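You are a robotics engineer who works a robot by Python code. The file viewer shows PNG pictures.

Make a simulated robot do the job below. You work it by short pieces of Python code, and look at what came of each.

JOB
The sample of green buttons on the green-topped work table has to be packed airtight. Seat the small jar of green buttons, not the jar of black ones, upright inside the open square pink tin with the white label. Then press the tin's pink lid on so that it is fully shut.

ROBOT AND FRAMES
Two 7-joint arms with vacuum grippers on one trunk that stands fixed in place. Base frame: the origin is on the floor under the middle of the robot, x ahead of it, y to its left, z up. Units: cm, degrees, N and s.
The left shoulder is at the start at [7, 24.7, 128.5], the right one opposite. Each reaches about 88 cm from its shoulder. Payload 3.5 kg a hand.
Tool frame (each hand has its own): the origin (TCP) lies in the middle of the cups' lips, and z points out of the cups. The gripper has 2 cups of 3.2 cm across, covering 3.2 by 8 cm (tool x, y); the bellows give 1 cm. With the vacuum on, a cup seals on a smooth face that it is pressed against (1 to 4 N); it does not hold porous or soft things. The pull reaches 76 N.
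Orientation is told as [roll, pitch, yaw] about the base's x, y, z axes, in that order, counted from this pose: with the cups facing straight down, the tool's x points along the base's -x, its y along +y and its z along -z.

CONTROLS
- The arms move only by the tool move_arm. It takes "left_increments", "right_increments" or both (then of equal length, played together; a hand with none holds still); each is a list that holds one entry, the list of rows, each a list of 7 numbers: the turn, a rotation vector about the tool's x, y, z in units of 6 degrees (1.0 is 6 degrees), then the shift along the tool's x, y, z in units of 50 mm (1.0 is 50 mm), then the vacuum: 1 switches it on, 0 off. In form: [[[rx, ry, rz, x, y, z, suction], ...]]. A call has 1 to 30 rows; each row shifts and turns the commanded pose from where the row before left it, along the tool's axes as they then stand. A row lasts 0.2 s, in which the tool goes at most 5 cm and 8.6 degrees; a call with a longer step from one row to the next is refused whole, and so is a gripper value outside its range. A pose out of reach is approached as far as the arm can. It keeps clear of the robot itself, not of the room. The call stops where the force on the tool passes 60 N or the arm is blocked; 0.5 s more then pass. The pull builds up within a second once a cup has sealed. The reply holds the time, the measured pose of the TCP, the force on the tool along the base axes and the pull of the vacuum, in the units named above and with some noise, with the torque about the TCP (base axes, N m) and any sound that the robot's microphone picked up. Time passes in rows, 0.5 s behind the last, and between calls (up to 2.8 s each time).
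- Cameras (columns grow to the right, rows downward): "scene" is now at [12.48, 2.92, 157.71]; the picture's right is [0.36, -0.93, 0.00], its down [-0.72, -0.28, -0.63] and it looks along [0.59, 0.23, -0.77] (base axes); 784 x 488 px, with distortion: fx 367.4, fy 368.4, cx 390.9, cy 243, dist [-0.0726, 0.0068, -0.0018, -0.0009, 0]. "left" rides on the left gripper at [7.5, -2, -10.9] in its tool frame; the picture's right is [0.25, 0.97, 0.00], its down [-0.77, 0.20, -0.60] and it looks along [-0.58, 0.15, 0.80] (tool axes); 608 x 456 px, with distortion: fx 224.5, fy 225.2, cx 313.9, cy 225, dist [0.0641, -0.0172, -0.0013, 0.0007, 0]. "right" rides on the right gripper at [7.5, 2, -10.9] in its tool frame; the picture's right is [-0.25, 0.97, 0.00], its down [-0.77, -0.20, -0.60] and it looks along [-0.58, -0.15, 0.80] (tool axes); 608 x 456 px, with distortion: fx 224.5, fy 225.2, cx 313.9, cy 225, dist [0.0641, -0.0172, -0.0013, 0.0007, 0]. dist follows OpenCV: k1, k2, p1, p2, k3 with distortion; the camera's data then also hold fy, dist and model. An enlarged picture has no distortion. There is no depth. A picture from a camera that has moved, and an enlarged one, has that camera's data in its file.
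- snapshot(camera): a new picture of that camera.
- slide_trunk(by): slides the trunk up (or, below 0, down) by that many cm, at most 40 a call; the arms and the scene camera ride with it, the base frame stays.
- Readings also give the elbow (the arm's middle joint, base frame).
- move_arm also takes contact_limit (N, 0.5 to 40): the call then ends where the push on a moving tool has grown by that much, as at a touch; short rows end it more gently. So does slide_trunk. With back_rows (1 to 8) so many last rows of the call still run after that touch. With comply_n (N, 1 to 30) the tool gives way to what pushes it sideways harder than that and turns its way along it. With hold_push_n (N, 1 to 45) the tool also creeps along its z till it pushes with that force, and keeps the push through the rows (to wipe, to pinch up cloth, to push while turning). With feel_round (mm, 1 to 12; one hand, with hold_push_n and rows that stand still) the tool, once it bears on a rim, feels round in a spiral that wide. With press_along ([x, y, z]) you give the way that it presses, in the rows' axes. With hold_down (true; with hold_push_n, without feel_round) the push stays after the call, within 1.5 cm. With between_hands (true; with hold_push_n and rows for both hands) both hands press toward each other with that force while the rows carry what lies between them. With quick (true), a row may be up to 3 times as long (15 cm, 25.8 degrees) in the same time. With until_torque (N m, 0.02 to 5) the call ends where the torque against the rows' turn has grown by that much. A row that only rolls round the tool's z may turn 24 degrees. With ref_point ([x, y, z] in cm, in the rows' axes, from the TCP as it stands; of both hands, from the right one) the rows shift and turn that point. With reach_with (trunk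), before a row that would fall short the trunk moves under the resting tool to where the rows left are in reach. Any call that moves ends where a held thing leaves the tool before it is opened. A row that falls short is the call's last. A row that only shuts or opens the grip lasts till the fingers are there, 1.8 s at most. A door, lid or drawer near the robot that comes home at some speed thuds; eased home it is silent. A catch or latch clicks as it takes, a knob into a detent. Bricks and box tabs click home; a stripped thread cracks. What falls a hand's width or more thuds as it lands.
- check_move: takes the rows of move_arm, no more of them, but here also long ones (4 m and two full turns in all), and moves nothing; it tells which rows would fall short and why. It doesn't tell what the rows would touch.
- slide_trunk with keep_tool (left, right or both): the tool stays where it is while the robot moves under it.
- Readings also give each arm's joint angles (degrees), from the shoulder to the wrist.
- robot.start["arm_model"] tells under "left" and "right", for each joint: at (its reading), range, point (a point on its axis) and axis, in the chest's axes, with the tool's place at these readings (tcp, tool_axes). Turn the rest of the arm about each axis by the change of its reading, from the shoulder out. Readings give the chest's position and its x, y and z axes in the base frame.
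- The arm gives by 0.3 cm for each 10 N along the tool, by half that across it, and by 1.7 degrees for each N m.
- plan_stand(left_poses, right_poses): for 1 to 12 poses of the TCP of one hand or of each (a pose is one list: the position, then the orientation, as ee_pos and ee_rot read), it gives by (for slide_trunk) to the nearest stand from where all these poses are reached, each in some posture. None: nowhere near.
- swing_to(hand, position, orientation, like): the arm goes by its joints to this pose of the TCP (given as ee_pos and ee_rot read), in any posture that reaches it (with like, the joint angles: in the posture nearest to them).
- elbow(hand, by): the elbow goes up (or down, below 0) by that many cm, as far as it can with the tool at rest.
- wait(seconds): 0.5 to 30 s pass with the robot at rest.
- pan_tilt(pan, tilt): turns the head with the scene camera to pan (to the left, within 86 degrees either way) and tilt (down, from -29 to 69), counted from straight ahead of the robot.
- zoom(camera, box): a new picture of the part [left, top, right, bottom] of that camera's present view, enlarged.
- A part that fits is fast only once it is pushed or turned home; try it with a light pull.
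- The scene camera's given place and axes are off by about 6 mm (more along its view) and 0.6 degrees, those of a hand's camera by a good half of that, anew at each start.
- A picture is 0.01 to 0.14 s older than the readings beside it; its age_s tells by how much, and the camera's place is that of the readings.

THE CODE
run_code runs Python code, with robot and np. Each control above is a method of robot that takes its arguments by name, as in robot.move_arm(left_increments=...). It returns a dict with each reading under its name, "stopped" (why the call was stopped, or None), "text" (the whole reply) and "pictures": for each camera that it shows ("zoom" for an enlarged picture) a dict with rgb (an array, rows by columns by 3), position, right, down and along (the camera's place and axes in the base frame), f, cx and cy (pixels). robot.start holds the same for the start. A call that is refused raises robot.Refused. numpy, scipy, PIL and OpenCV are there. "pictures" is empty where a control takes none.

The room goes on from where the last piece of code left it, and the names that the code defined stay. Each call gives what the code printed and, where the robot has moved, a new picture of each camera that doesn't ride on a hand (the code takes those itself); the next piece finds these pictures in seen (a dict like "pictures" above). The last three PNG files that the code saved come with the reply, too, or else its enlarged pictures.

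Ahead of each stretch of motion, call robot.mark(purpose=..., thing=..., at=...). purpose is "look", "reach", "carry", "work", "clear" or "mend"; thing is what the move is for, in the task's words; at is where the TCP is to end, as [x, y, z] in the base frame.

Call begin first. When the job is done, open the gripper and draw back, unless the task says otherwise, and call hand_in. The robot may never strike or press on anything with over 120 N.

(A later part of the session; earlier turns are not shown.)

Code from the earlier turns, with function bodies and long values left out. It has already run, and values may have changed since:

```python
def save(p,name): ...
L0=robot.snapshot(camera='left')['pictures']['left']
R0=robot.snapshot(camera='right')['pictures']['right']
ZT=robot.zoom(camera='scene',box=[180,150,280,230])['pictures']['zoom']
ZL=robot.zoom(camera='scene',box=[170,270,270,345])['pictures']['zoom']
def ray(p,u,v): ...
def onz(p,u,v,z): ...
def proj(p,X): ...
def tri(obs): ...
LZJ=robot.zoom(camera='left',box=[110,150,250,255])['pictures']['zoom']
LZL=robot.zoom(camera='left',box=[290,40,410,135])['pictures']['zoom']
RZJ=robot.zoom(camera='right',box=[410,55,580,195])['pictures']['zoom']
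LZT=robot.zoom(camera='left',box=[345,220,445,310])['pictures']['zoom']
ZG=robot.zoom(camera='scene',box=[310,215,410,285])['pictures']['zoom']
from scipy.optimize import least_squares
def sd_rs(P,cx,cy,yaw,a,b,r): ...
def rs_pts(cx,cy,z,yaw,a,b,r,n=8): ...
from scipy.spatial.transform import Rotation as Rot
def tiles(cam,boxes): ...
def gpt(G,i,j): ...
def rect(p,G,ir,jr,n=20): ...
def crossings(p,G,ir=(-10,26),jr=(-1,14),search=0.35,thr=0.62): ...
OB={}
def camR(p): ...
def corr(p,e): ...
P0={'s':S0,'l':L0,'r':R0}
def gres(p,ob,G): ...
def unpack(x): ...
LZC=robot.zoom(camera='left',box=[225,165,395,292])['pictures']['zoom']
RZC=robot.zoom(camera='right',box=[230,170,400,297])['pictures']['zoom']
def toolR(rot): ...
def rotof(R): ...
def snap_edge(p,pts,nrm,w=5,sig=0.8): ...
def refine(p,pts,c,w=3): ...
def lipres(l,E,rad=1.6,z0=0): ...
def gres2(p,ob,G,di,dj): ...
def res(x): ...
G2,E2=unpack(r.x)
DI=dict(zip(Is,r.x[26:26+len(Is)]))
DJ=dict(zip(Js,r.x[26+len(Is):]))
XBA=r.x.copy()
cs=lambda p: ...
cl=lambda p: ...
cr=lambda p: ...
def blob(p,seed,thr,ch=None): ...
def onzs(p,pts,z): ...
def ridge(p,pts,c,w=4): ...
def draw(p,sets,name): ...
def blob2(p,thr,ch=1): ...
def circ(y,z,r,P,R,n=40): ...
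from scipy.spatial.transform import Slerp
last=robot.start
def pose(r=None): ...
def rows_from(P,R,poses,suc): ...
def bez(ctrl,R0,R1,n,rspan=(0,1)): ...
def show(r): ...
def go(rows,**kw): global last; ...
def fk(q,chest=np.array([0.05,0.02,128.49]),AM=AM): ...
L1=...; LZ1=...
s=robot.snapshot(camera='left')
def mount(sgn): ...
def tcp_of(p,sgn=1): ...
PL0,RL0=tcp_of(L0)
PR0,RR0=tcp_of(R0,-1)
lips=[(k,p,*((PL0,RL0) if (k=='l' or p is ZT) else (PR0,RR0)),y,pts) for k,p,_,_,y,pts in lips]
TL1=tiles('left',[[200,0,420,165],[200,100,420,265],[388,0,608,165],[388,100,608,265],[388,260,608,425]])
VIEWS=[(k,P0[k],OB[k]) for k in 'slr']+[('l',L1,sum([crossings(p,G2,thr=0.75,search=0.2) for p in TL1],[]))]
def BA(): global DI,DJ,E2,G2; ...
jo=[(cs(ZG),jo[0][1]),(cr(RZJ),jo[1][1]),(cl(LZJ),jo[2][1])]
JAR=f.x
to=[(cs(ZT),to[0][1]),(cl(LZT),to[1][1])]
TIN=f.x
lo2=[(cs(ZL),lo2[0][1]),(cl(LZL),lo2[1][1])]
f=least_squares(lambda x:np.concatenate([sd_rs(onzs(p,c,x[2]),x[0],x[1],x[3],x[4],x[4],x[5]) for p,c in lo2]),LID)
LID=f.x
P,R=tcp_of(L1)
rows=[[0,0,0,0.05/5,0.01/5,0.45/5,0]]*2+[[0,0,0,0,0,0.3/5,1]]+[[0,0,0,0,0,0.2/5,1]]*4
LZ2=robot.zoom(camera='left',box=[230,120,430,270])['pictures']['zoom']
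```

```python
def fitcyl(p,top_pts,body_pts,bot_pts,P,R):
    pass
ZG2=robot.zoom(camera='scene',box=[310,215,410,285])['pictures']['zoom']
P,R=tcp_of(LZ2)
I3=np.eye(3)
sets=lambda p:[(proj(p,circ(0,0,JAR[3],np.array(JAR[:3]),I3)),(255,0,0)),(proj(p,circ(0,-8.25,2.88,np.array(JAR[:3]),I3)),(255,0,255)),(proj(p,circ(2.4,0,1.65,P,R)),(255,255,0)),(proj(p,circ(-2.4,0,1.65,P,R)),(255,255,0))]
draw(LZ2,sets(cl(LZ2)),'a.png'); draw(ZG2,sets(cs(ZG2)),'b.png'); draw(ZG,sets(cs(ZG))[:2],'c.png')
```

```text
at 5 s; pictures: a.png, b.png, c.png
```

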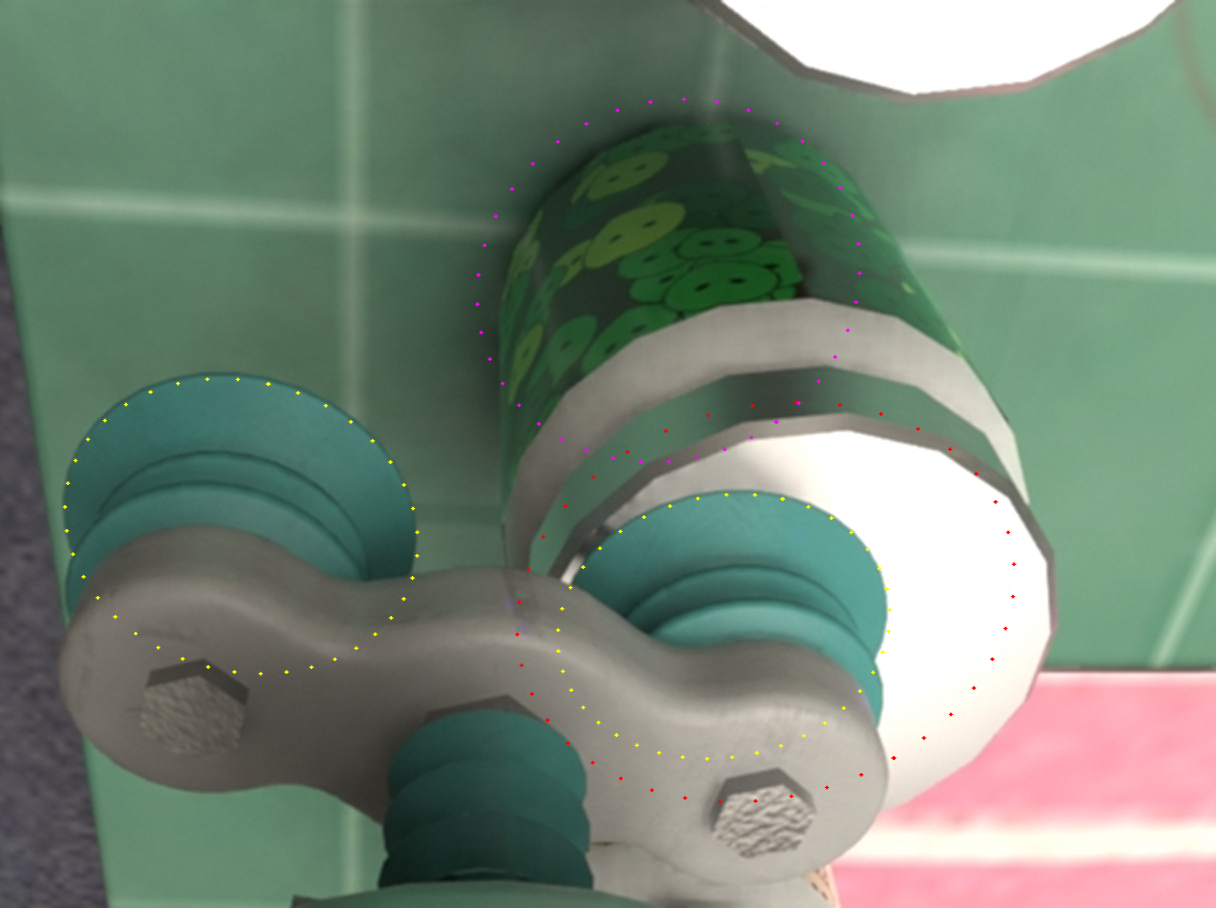

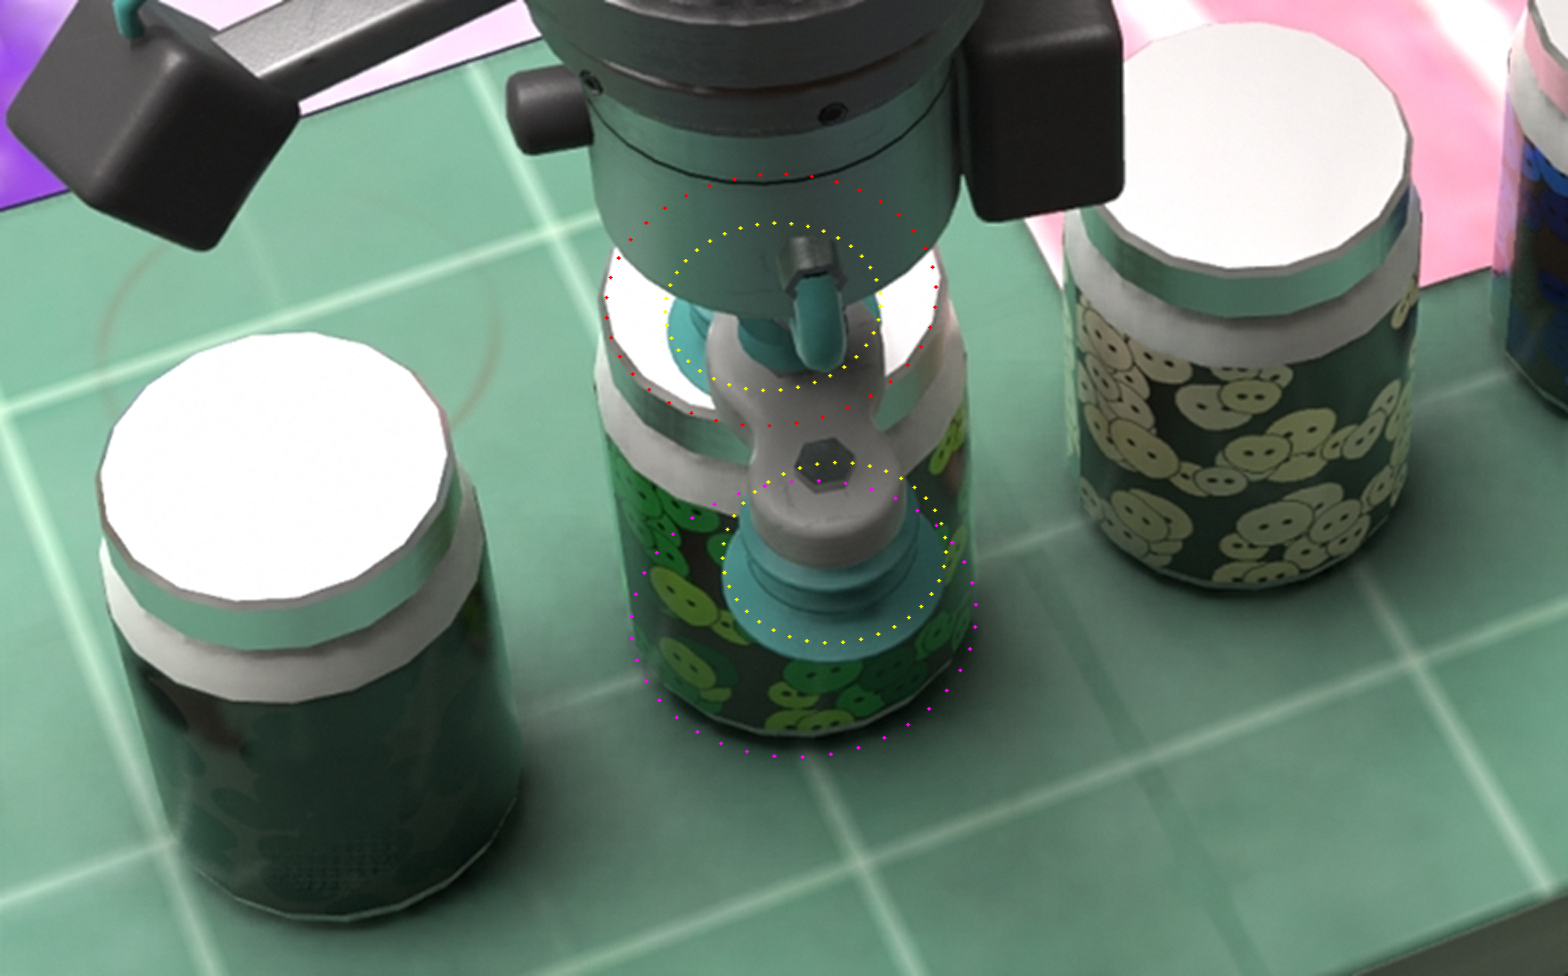

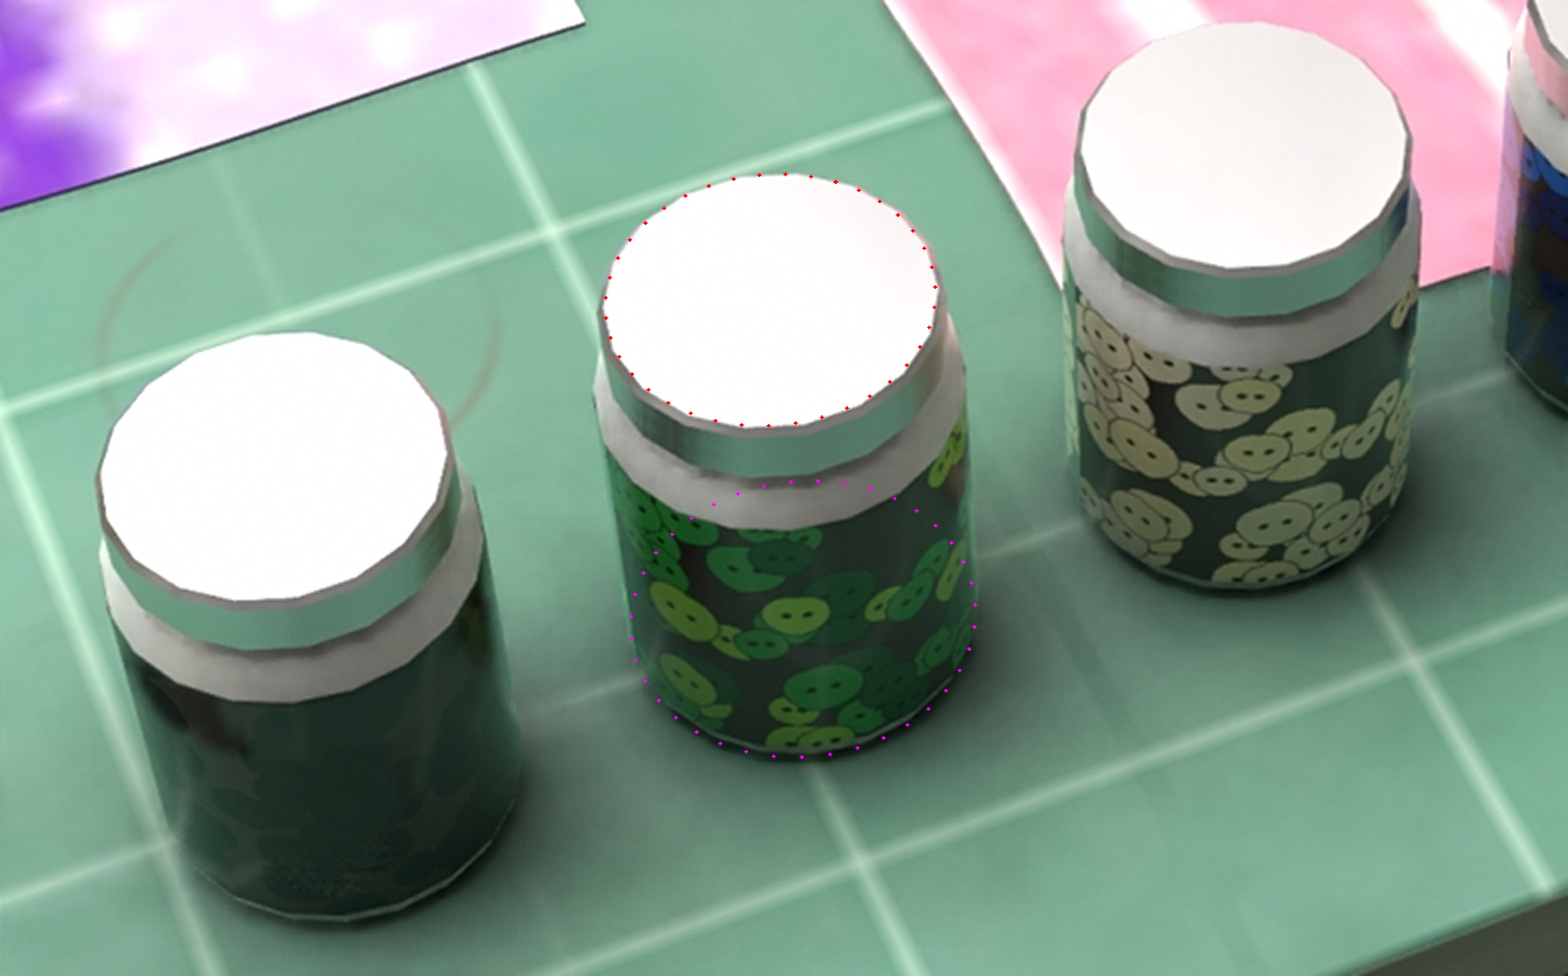

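```python
def intool(p):
    P,R=tcp_of(p); q=cl(p); q=dict(q)
    q['position']=R.T@(q['position']-P)
    for k in('right','down','along'): q[k]=R.T@q[k]
    return q
cp=np.array([(627,510),(680,470),(760,440),(848,431),(938,448),(1005,494),(1048,558),(1049,632),(1030,698),(965,764),(900,803),(565,582)])/2-0.25
for z in (-0.1,0,0.1):
    Q=onzs(intool(LZ2),cp,z); f=least_squares(lambda x:np.linalg.norm(Q[:,:2]-x[:2],axis=1)-x[2],[0,3,2.5]); print(z,f.x,np.abs(f.fun).max())
    if z==0: JT=f.x
Rc=toolR([-0.12,0.05,-55.5]); Pc=np.array([54.76,25.8,98.68])
Rt=toolR([0,0,TIN[3]]); Rt_c=toolR([-1.5,-0.05,TIN[3]])
TG=np.array([TIN[0],TIN[1],111.2])-Rt@np.array([JT[0],JT[1]+0.1,0])
path=bez([Pc,Pc+[0,0,14],Pc+[2,0,17],TG+[0,-10,4],TG+[0,0,5],TG],Rc,Rt_c,24)
print(np.array([p for p,_ in path])); rows2=rows_from(Pc,Rc,path,1); print(np.abs(np.array(rows2)).max(0))
print(robot.check_move(left_increments=[rows2])['text'])
```

```text
-0.1 [0.05 3.18 2.5 ] 0.03300602087639248
0 [-0.01  3.22  2.52] 0.033309630956521286
0.1 [-0.08  3.27  2.54] 0.03361323999692889
[[ 54.76  25.8   98.94]
 [ 54.76  25.8   99.7 ]
 [ 54.78  25.81 100.9 ]
 [ 54.83  25.86 102.5 ]
 [ 54.92  26.03 104.46]
 [ 55.09  26.52 106.67]
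 [ 55.35  27.65 108.93]
 [ 55.68  29.6  110.85]
 [ 56.01  32.18 112.24]
 [ 56.31  35.09 113.21]
 [ 56.57  38.18 113.88]
 [ 56.8   41.36 114.34]
 [ 57.    44.56 114.65]
 [ 57.18  47.73 114.83]
 [ 57.32  50.81 114.92]
 [ 57.45  53.76 114.91]
 [ 57.55  56.53 114.81]
 [ 57.62  59.06 114.61]
 [ 57.68  61.32 114.29]
 [ 57.72  63.22 113.81]
 [ 57.74  64.65 113.1 ]
 [ 57.75  65.42 112.19]
 [ 57.75  65.61 111.46]
 [ 57.75  65.62 111.2 ]]
[0.01 0.   0.   0.51 0.4  0.45 1.  ]
every row is in reach
at 5 s; pictures: scene
```

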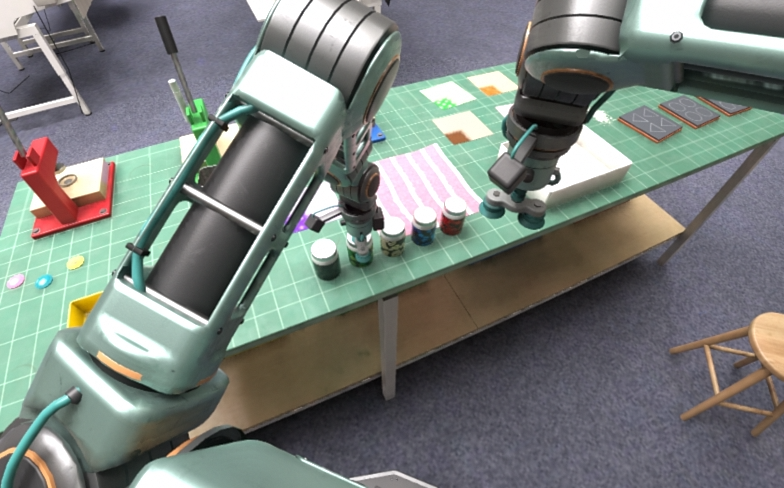

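```python
def capfit(p,x0):
    q=intool(p); t=np.radians(np.linspace(-40,130,18))
    pts=proj(q,np.stack([x0[0]+2.52*np.cos(t),x0[1]+2.52*np.sin(t),0*t],1)); c=proj(q,[x0[0],x0[1],0])[0]
    n=pts-c;n/=np.linalg.norm(n,axis=1)[:,None]
    Q=onzs(q,snap_edge(p,pts,n,10),0)
    return least_squares(lambda x:np.linalg.norm(Q[:,:2]-x[:2],axis=1)-2.52,x0[:2],loss='soft_l1',f_scale=0.03).x
j0=capfit(LZ2,JT); print(j0)
robot.mark(purpose='carry',thing='small jar of green buttons',at=[float(TG[0]),float(TG[1]),99.8])
go(rows2[:3])
LZ3=robot.zoom(camera='left',box=[230,120,430,270])['pictures']['zoom']; j1=capfit(LZ3,JT); print(j1,tcp_of(LZ3)[0],rotof(tcp_of(LZ3)[1])); save(LZ3,'b.png')
if last['stopped'] is None and last['left_pull']>30 and np.linalg.norm(j1-j0)<0.06:
    go(rows2[3:])
    Pc,Rc=path[-1]
    L4=robot.snapshot(camera='left')['pictures']['left']; save(L4,'l4.png')
    LZ4=robot.zoom(camera='left',box=[230,90,430,240])['pictures']['zoom']; save(LZ4,'a.png'); print(tcp_of(LZ4)[0],rotof(tcp_of(LZ4)[1]),TG)
```

```text
[-0.04  3.19]
clock: 5.9
left_ee_pos: [54.76, 25.87, 100.76]
left_ee_rot: [0.4, -0.1, -55.6]
left_contact_force: [-0.5, 0.4, -2.2]
left_wrist_torque: [0.51, -0.7, -0.01]
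left_pull: 38.0
left_joint angles: [126.2, -11.6, -17.2, 101.1, -22.7, -24.9, -46.7]
left_elbow: [37.14, 18.35, 146.91]
left joints allow a turn about the tool's z of: [90.0, -250.0]
chest position: [0.06, 0.02, 128.5]
[-0.03  3.18] [ 54.84  25.78 100.79] [  0.33   0.04 -55.44]
clock: 11.2
left_ee_pos: [57.76, 65.57, 111.15]
left_ee_rot: [-1.1, -0.3, -55.6]
left_contact_force: [0.1, 0.2, -1.8]
left_wrist_torque: [0.48, -0.69, -0.03]
left_pull: 37.5
left_joint angles: [117.5, 34.9, -28.6, 43.3, -30.9, -67.7, -69.7]
left_elbow: [33.25, 46.27, 139.39]
left joints allow a turn about the tool's z of: [130.0, -320.0]
chest position: [0.04, -0.0, 128.5]
[ 57.73  65.61 111.09] [ -1.08  -0.21 -55.53] [ 57.75  65.62 111.2 ]
at 11 s; pictures: scene, b.png, l4.png, a.png
```

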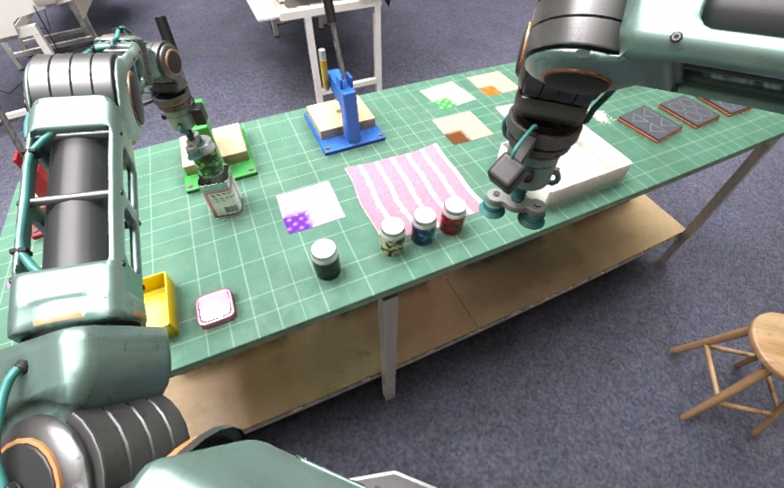

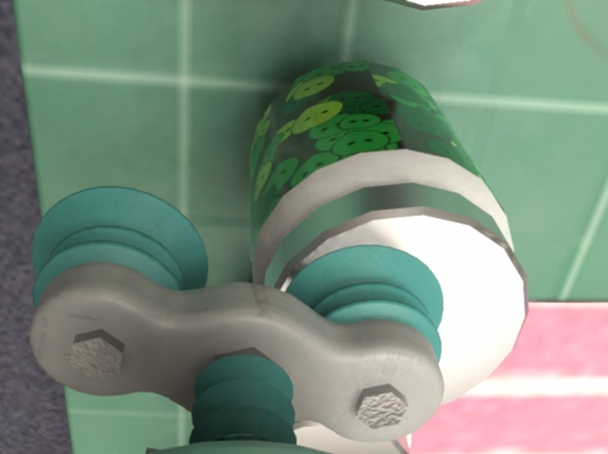

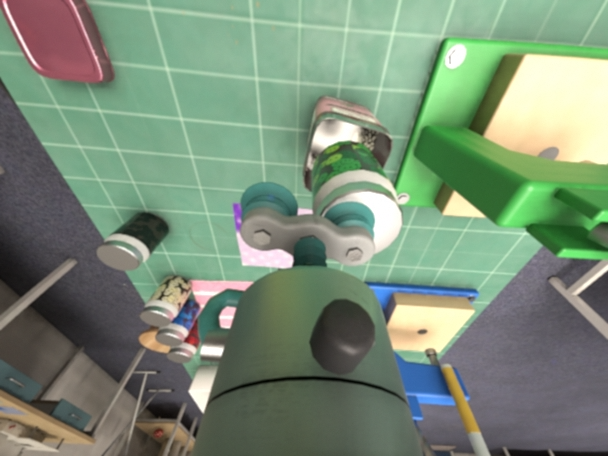

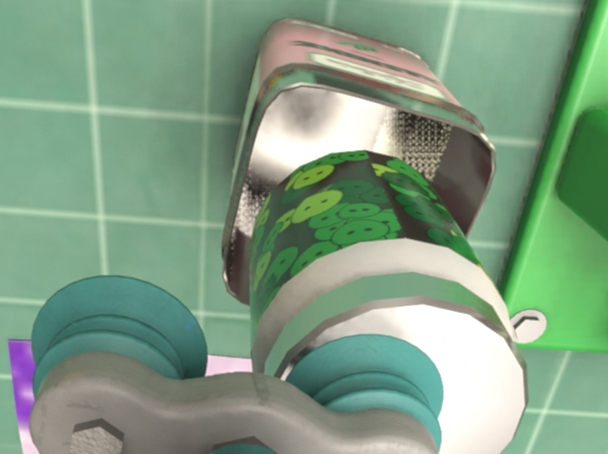

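```python
ZT4=robot.zoom(camera='scene',box=[150,120,290,225])['pictures']['zoom']
LZ4b=robot.zoom(camera='left',box=[275,85,425,198])['pictures']['zoom']
P,R=tcp_of(LZ4); j=capfit(LZ4,JT); print(j)
def rsd(cx,cy,z,yaw,a,r,step=0.35):
    Q=rs_pts(cx,cy,z,yaw,a,a,r); Q=np.vstack([Q,Q[:1]]); s=np.r_[0,np.cumsum(np.linalg.norm(np.diff(Q,axis=0),axis=1))]
    u=np.arange(0,s[-1],step); return np.stack([np.interp(u,s,Q[:,k]) for k in range(3)],1)
Pj=P+R@[j[0],j[1],0]
sets=lambda p:[(proj(p,rsd(*TIN)),(255,0,0)),(proj(p,circ(0,8.25,2.88,Pj,R)),(255,0,255)),(proj(p,circ(0,0,2.52,Pj,R)),(0,0,255)),(proj(p,circ(-2.4,0,1.65,P,R)),(255,255,0))]
draw(LZ4b,sets(cl(LZ4b)),'a.png'); draw(ZT4,sets(cs(ZT4)),'b.png')
```

```text
[-0.03  3.17]
at 11 s; pictures: a.png, b.png
```

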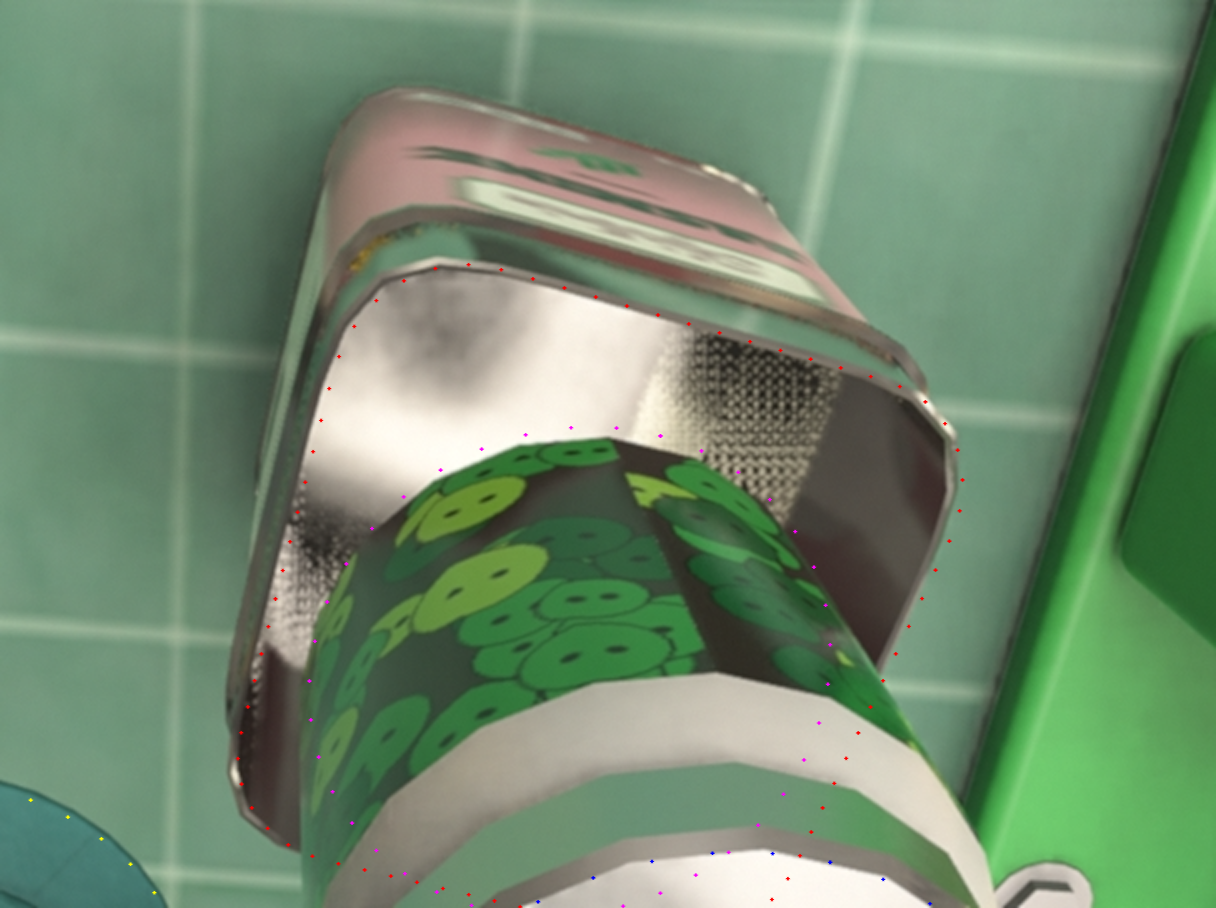

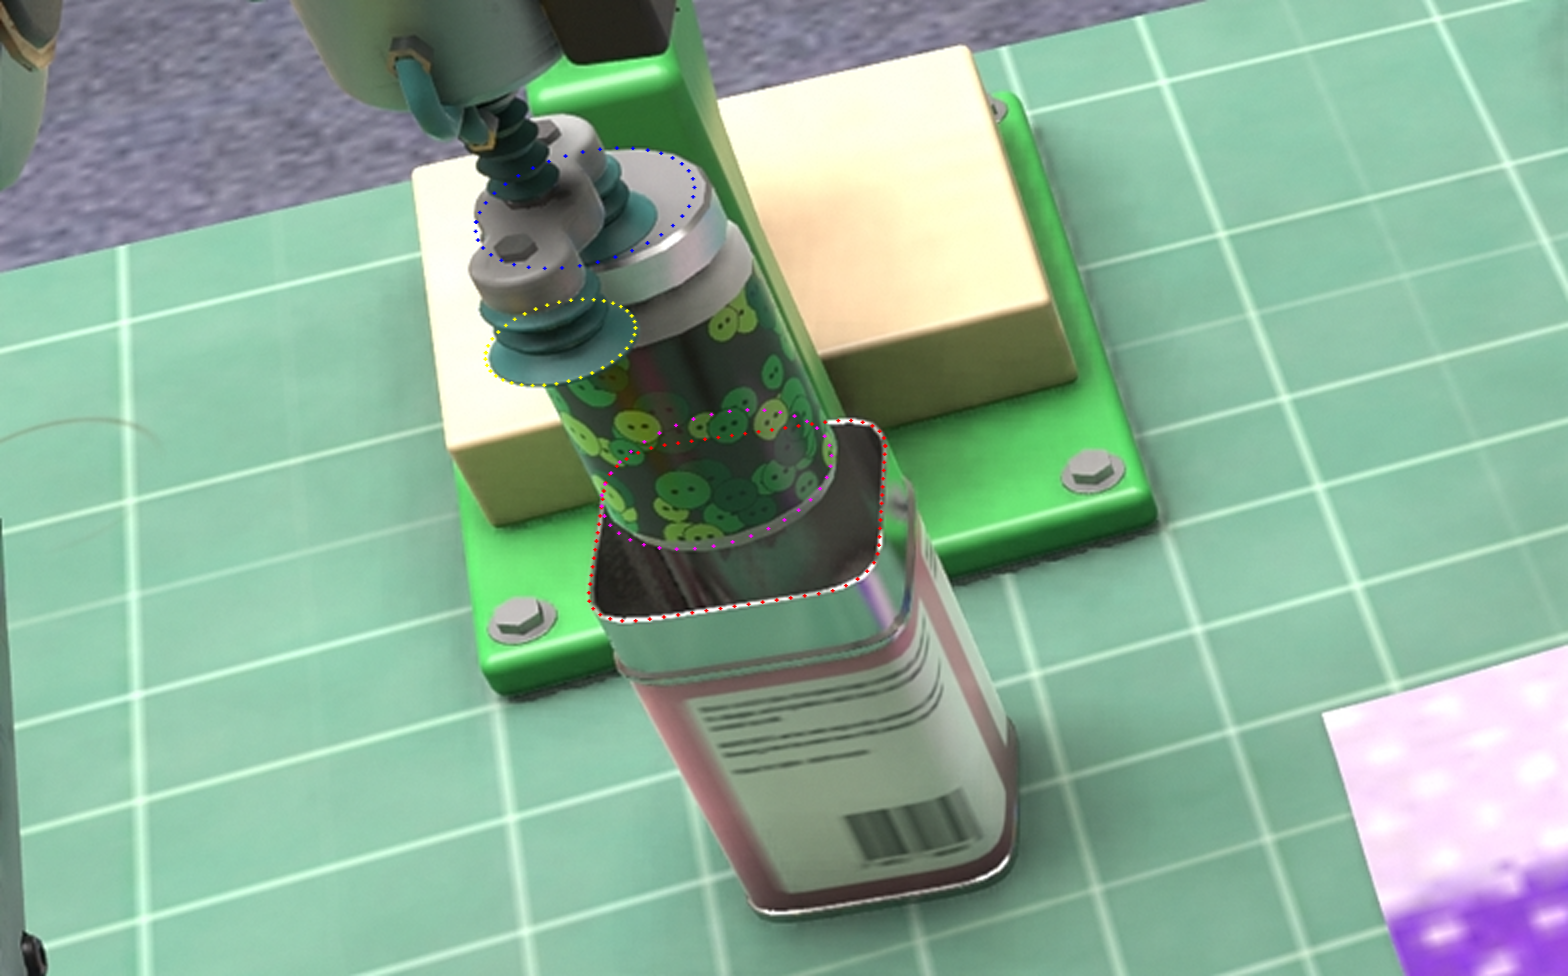

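```python
rim4=np.array([(440,263),(500,270),(600,296),(700,325),(800,356),(890,384),(950,437),(948,500),(915,590),(890,655),(385,279),(345,325),(318,400),(290,500),(262,610),(243,700),(235,775)])/2-0.25
Q=onzs(cl(LZ4b),rim4,TIN[2]); f=least_squares(lambda x:sd_rs(Q,x[0],x[1],x[2],x[3],x[3],1.42),[TIN[0],TIN[1],TIN[3],7.27]); print(f.x,np.abs(f.fun).max())
TIN4=np.array([f.x[0],f.x[1],TIN[2],f.x[2],f.x[3],1.42])
tc=(TIN4[:2]*2+TIN[:2])/3
Rt=toolR([0,0,-55.8])
P,R=tcp_of(LZ4)
W=np.r_[tc,0]-Rt@np.array([-0.1,3.17+0.12,0])
dP=np.r_[W[:2]-P[:2],0]; Rn=Rt@R.T@Rc; print(dP,rotof(Rn))
sl=Slerp([0,1],Rot.from_matrix([Rc,Rn]))
zs=np.r_[0.25,0.65,np.arange(1.1,9.2,0.5)]
path=[(Pc+dP*min(1,(k+1)/3)-[0,0,z],sl(min(1,(k+1)/3)).as_matrix()) for k,z in enumerate(zs)]
go(rows_from(Pc,Rc,path,1),contact_limit=3)
if last['stopped'] is None: Pc,Rc=path[-1]
LZ5=robot.zoom(camera='left',box=[230,120,450,285])['pictures']['zoom']; ZT5=robot.zoom(camera='scene',box=[150,120,290,225])['pictures']['zoom']
P,R=tcp_of(LZ5); print(P,rotof(R),W,R.T@(TIN4[:3]-P))
sets=lambda p:[(proj(p,rsd(*TIN4)),(255,0,0)),(proj(p,circ(-2.4,0,1.65,P,R)),(255,255,0))]
draw(LZ5,sets(cl(LZ5)),'a.png'); draw(ZT5,sets(cs(ZT5)),'b.png')
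```

```text
[ 60.42  67.44 -55.63   7.26] 0.05241703358791061
[-0.06  0.07  0.  ] [ -0.42   0.16 -56.08]
clock: 16.0
left_ee_pos: [57.72, 65.89, 101.92]
left_ee_rot: [-0.3, 0.0, -56.0]
left_contact_force: [0.6, 0.6, -1.7]
left_wrist_torque: [0.48, -0.69, -0.01]
left_pull: 38.3
left_joint angles: [107.2, 35.7, -26.1, 42.7, -30.2, -58.5, -70.6]
left_elbow: [34.62, 46.53, 134.34]
left joints allow a turn about the tool's z of: [130.0, -320.0]
chest position: [0.06, 0.03, 128.5]
[ 57.69  65.82 102.03] [ -0.33   0.05 -55.99] [57.68 65.68  0.  ] [-0.19  3.18  0.84]
at 16 s; pictures: scene, a.png, b.png
```

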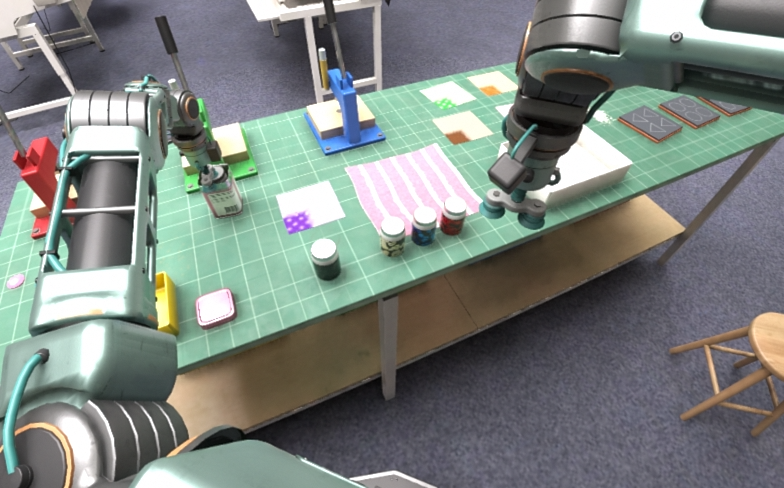

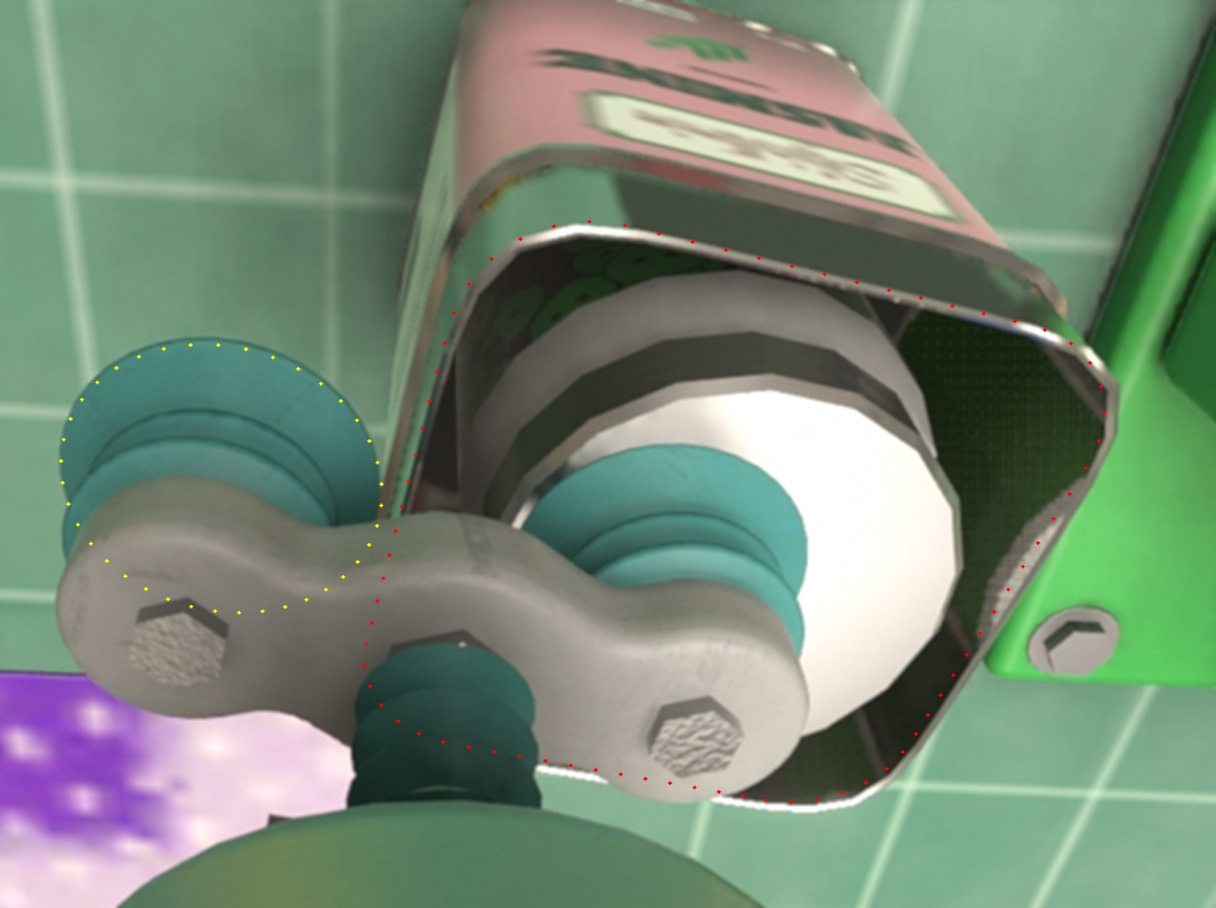

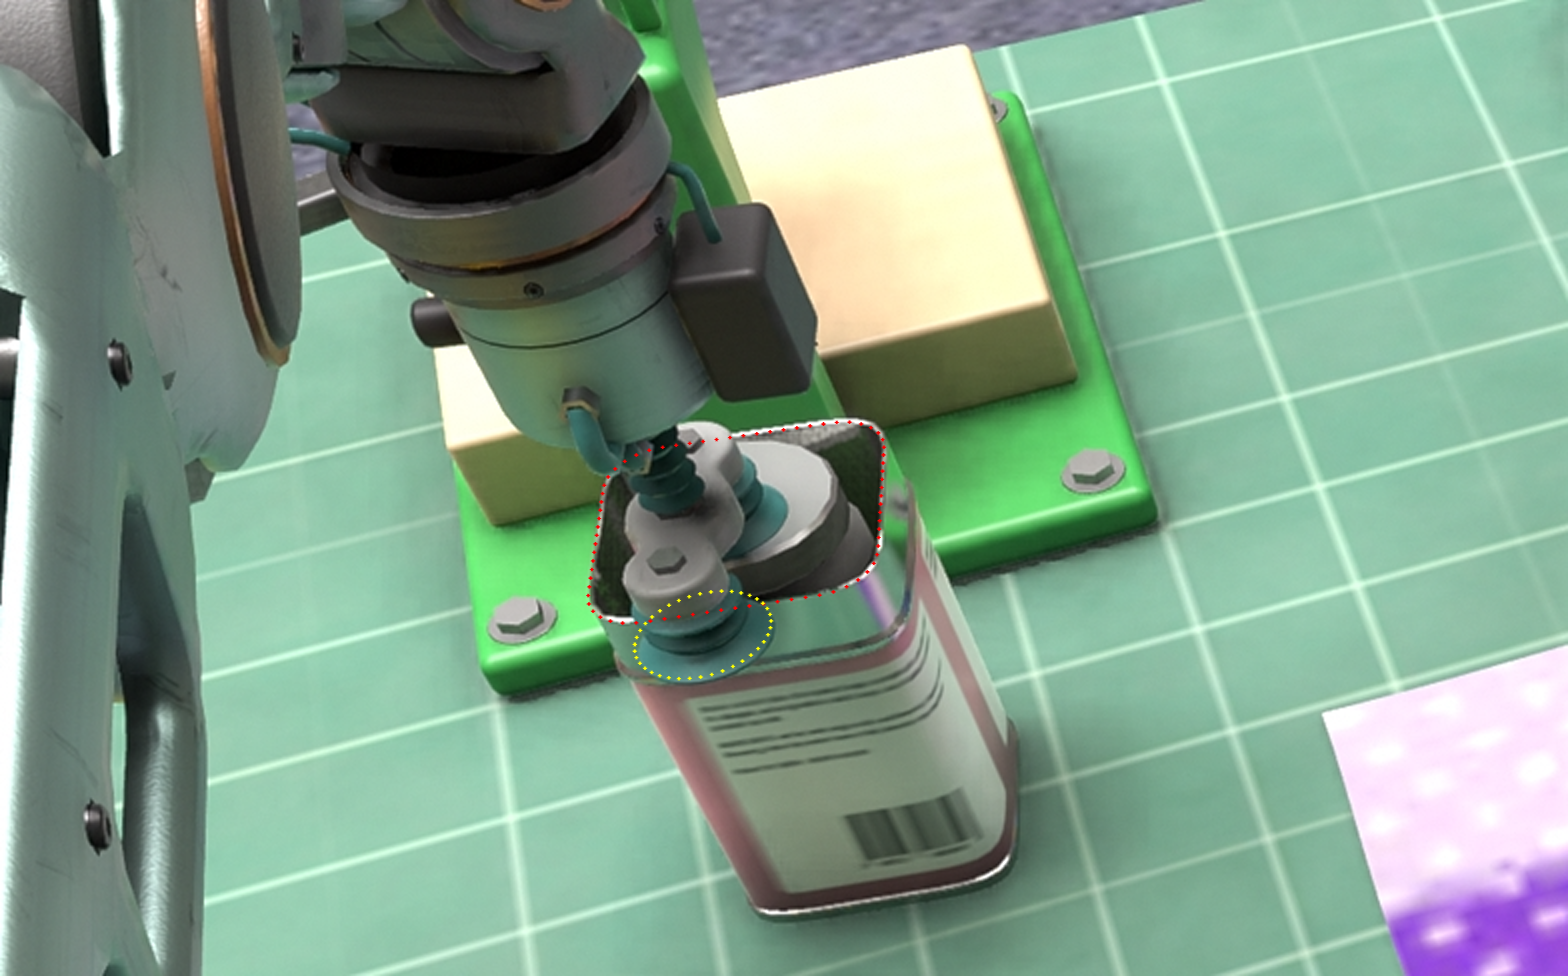

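```python
d=R@np.array([-0.16,-0.12,0]); d[2]=0
path=[(Pc+d*min(1,(k+1)/2)-[0,0,0.2*(k+1)],Rc) for k in range(18)]
go(rows_from(Pc,Rc,path,1),contact_limit=2.5)
LZ6=robot.zoom(camera='left',box=[230,120,450,285])['pictures']['zoom']; ZT6=robot.zoom(camera='scene',box=[150,120,290,225])['pictures']['zoom']
P,R=tcp_of(LZ6); print(P,rotof(R),W,R.T@(TIN4[:3]-P))
draw(LZ6,sets(cl(LZ6)),'a.png'); draw(ZT6,sets(cs(ZT6)),'b.png')
```

```text
clock: 17.8
left_ee_pos: [57.67, 65.72, 101.11]
left_ee_rot: [-0.7, -0.1, -56.0]
left_contact_force: [0.9, 0.3, -1.4]
left_wrist_torque: [0.41, -0.55, 0.05]
left_pull: 37.6
left_joint angles: [106.1, 35.8, -25.4, 42.3, -30.1, -58.3, -70.5]
left_elbow: [34.9, 46.85, 133.53]
left joints allow a turn about the tool's z of: [130.0, -320.0]
chest position: [0.07, 0.04, 128.5]
stopped in row 6 (left hand): the force on the tool changed by as much as was asked; the commanded pose now lies on the row's line, as far along as the tool got
[ 57.59  65.51 101.19] [ -0.77   0.01 -55.99] [57.68 65.68  0.  ] [ 0.01  3.42 -0.03]
at 18 s; pictures: scene, a.png, b.png
```

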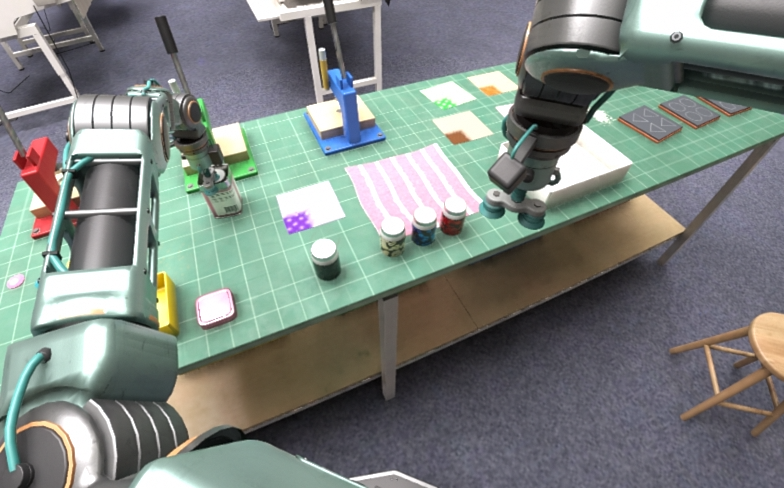

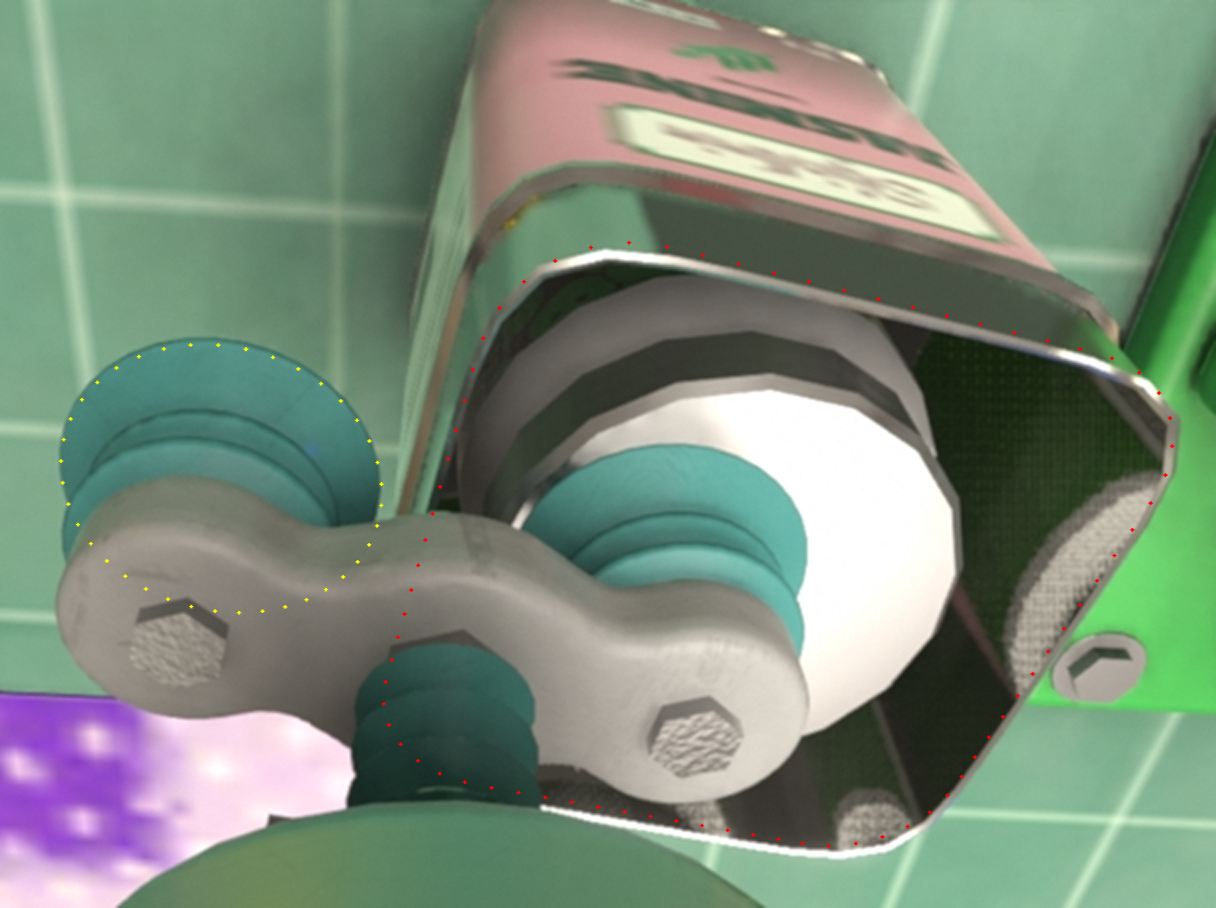

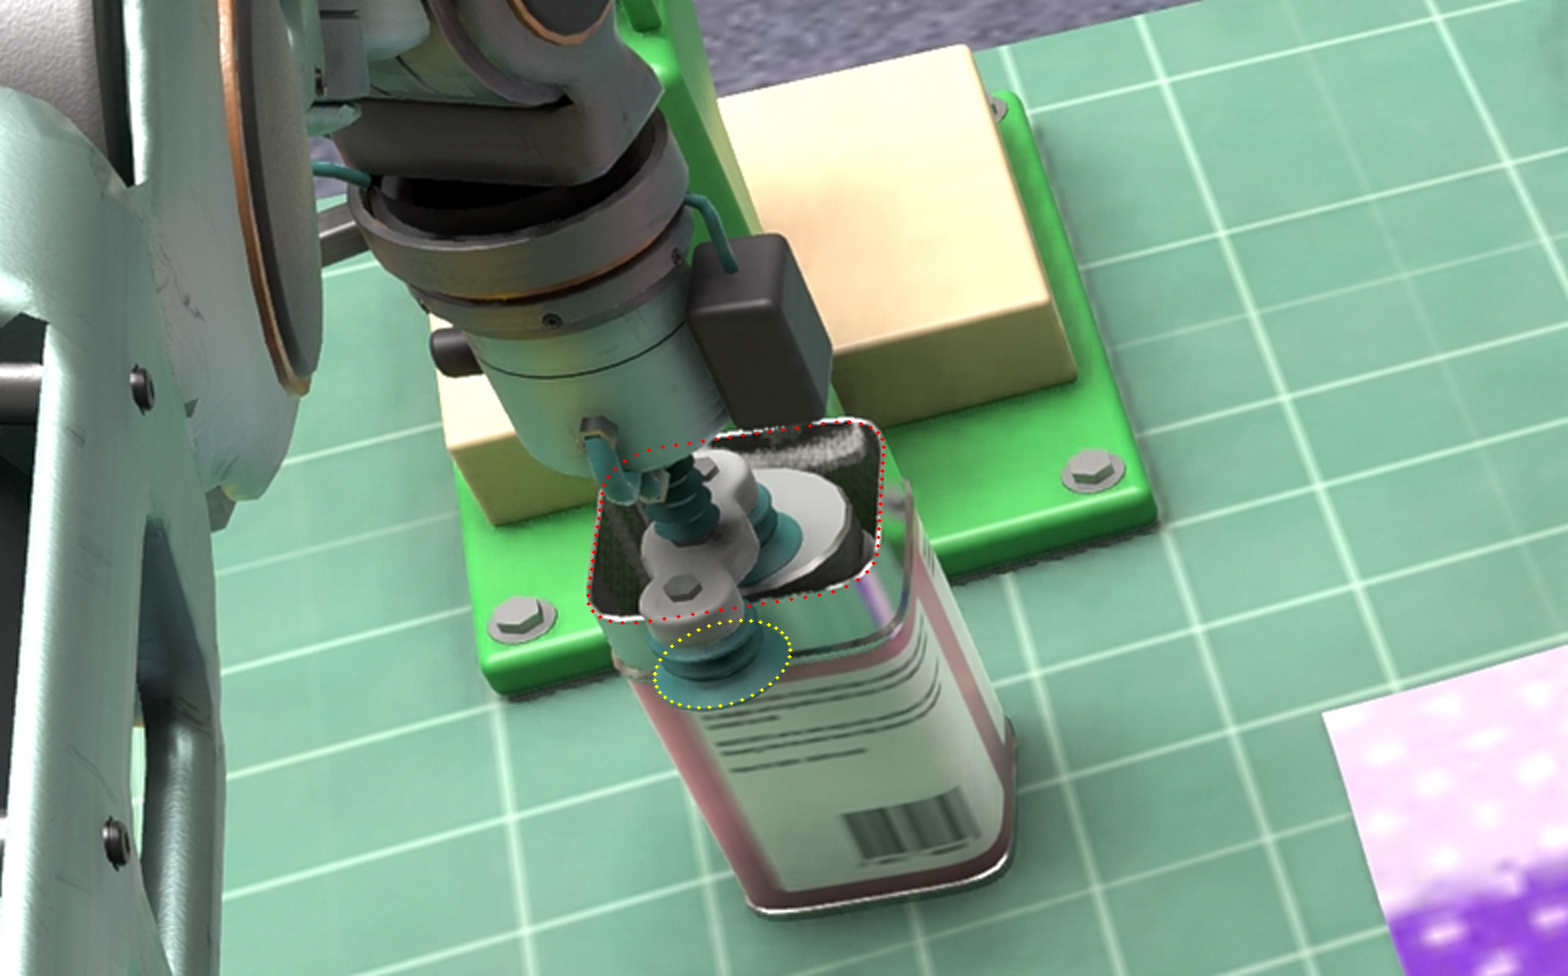

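```python
robot.mark(purpose='clear',thing='small jar of green buttons',at=[57.6,65.6,101.2])
go([[0,0,0,0,0,0,0]]*2)
LZ7=robot.zoom(camera='left',box=[230,120,450,285])['pictures']['zoom']; ZT7=robot.zoom(camera='scene',box=[150,120,290,225])['pictures']['zoom']
P,R=tcp_of(LZ7); print(P,rotof(R),R.T@(TIN4[:3]-P))
draw(LZ7,sets(cl(LZ7)),'a.png'); draw(ZT7,sets(cs(ZT7)),'b.png')
```

```text
clock: 19.3
left_ee_pos: [57.47, 65.69, 101.2]
left_ee_rot: [-0.2, -0.1, -55.9]
left_contact_force: [-0.4, 0.1, 0.6]
left_mean force: [0.24, -0.09, -0.28]
left_wrist_torque: [-0.01, 0.03, -0.01]
left_pull: 0.1
left_joint angles: [106.6, 35.6, -26.2, 43.4, -30.4, -57.1, -70.5]
left_elbow: [34.9, 46.96, 133.79]
left joints allow a turn about the tool's z of: [130.0, -320.0]
chest position: [0.04, 0.05, 128.5]
[ 57.5   65.71 101.24] [ -0.25  -0.   -56.01] [-0.21  3.38  0.05]
at 19 s; pictures: scene, a.png, b.png
```

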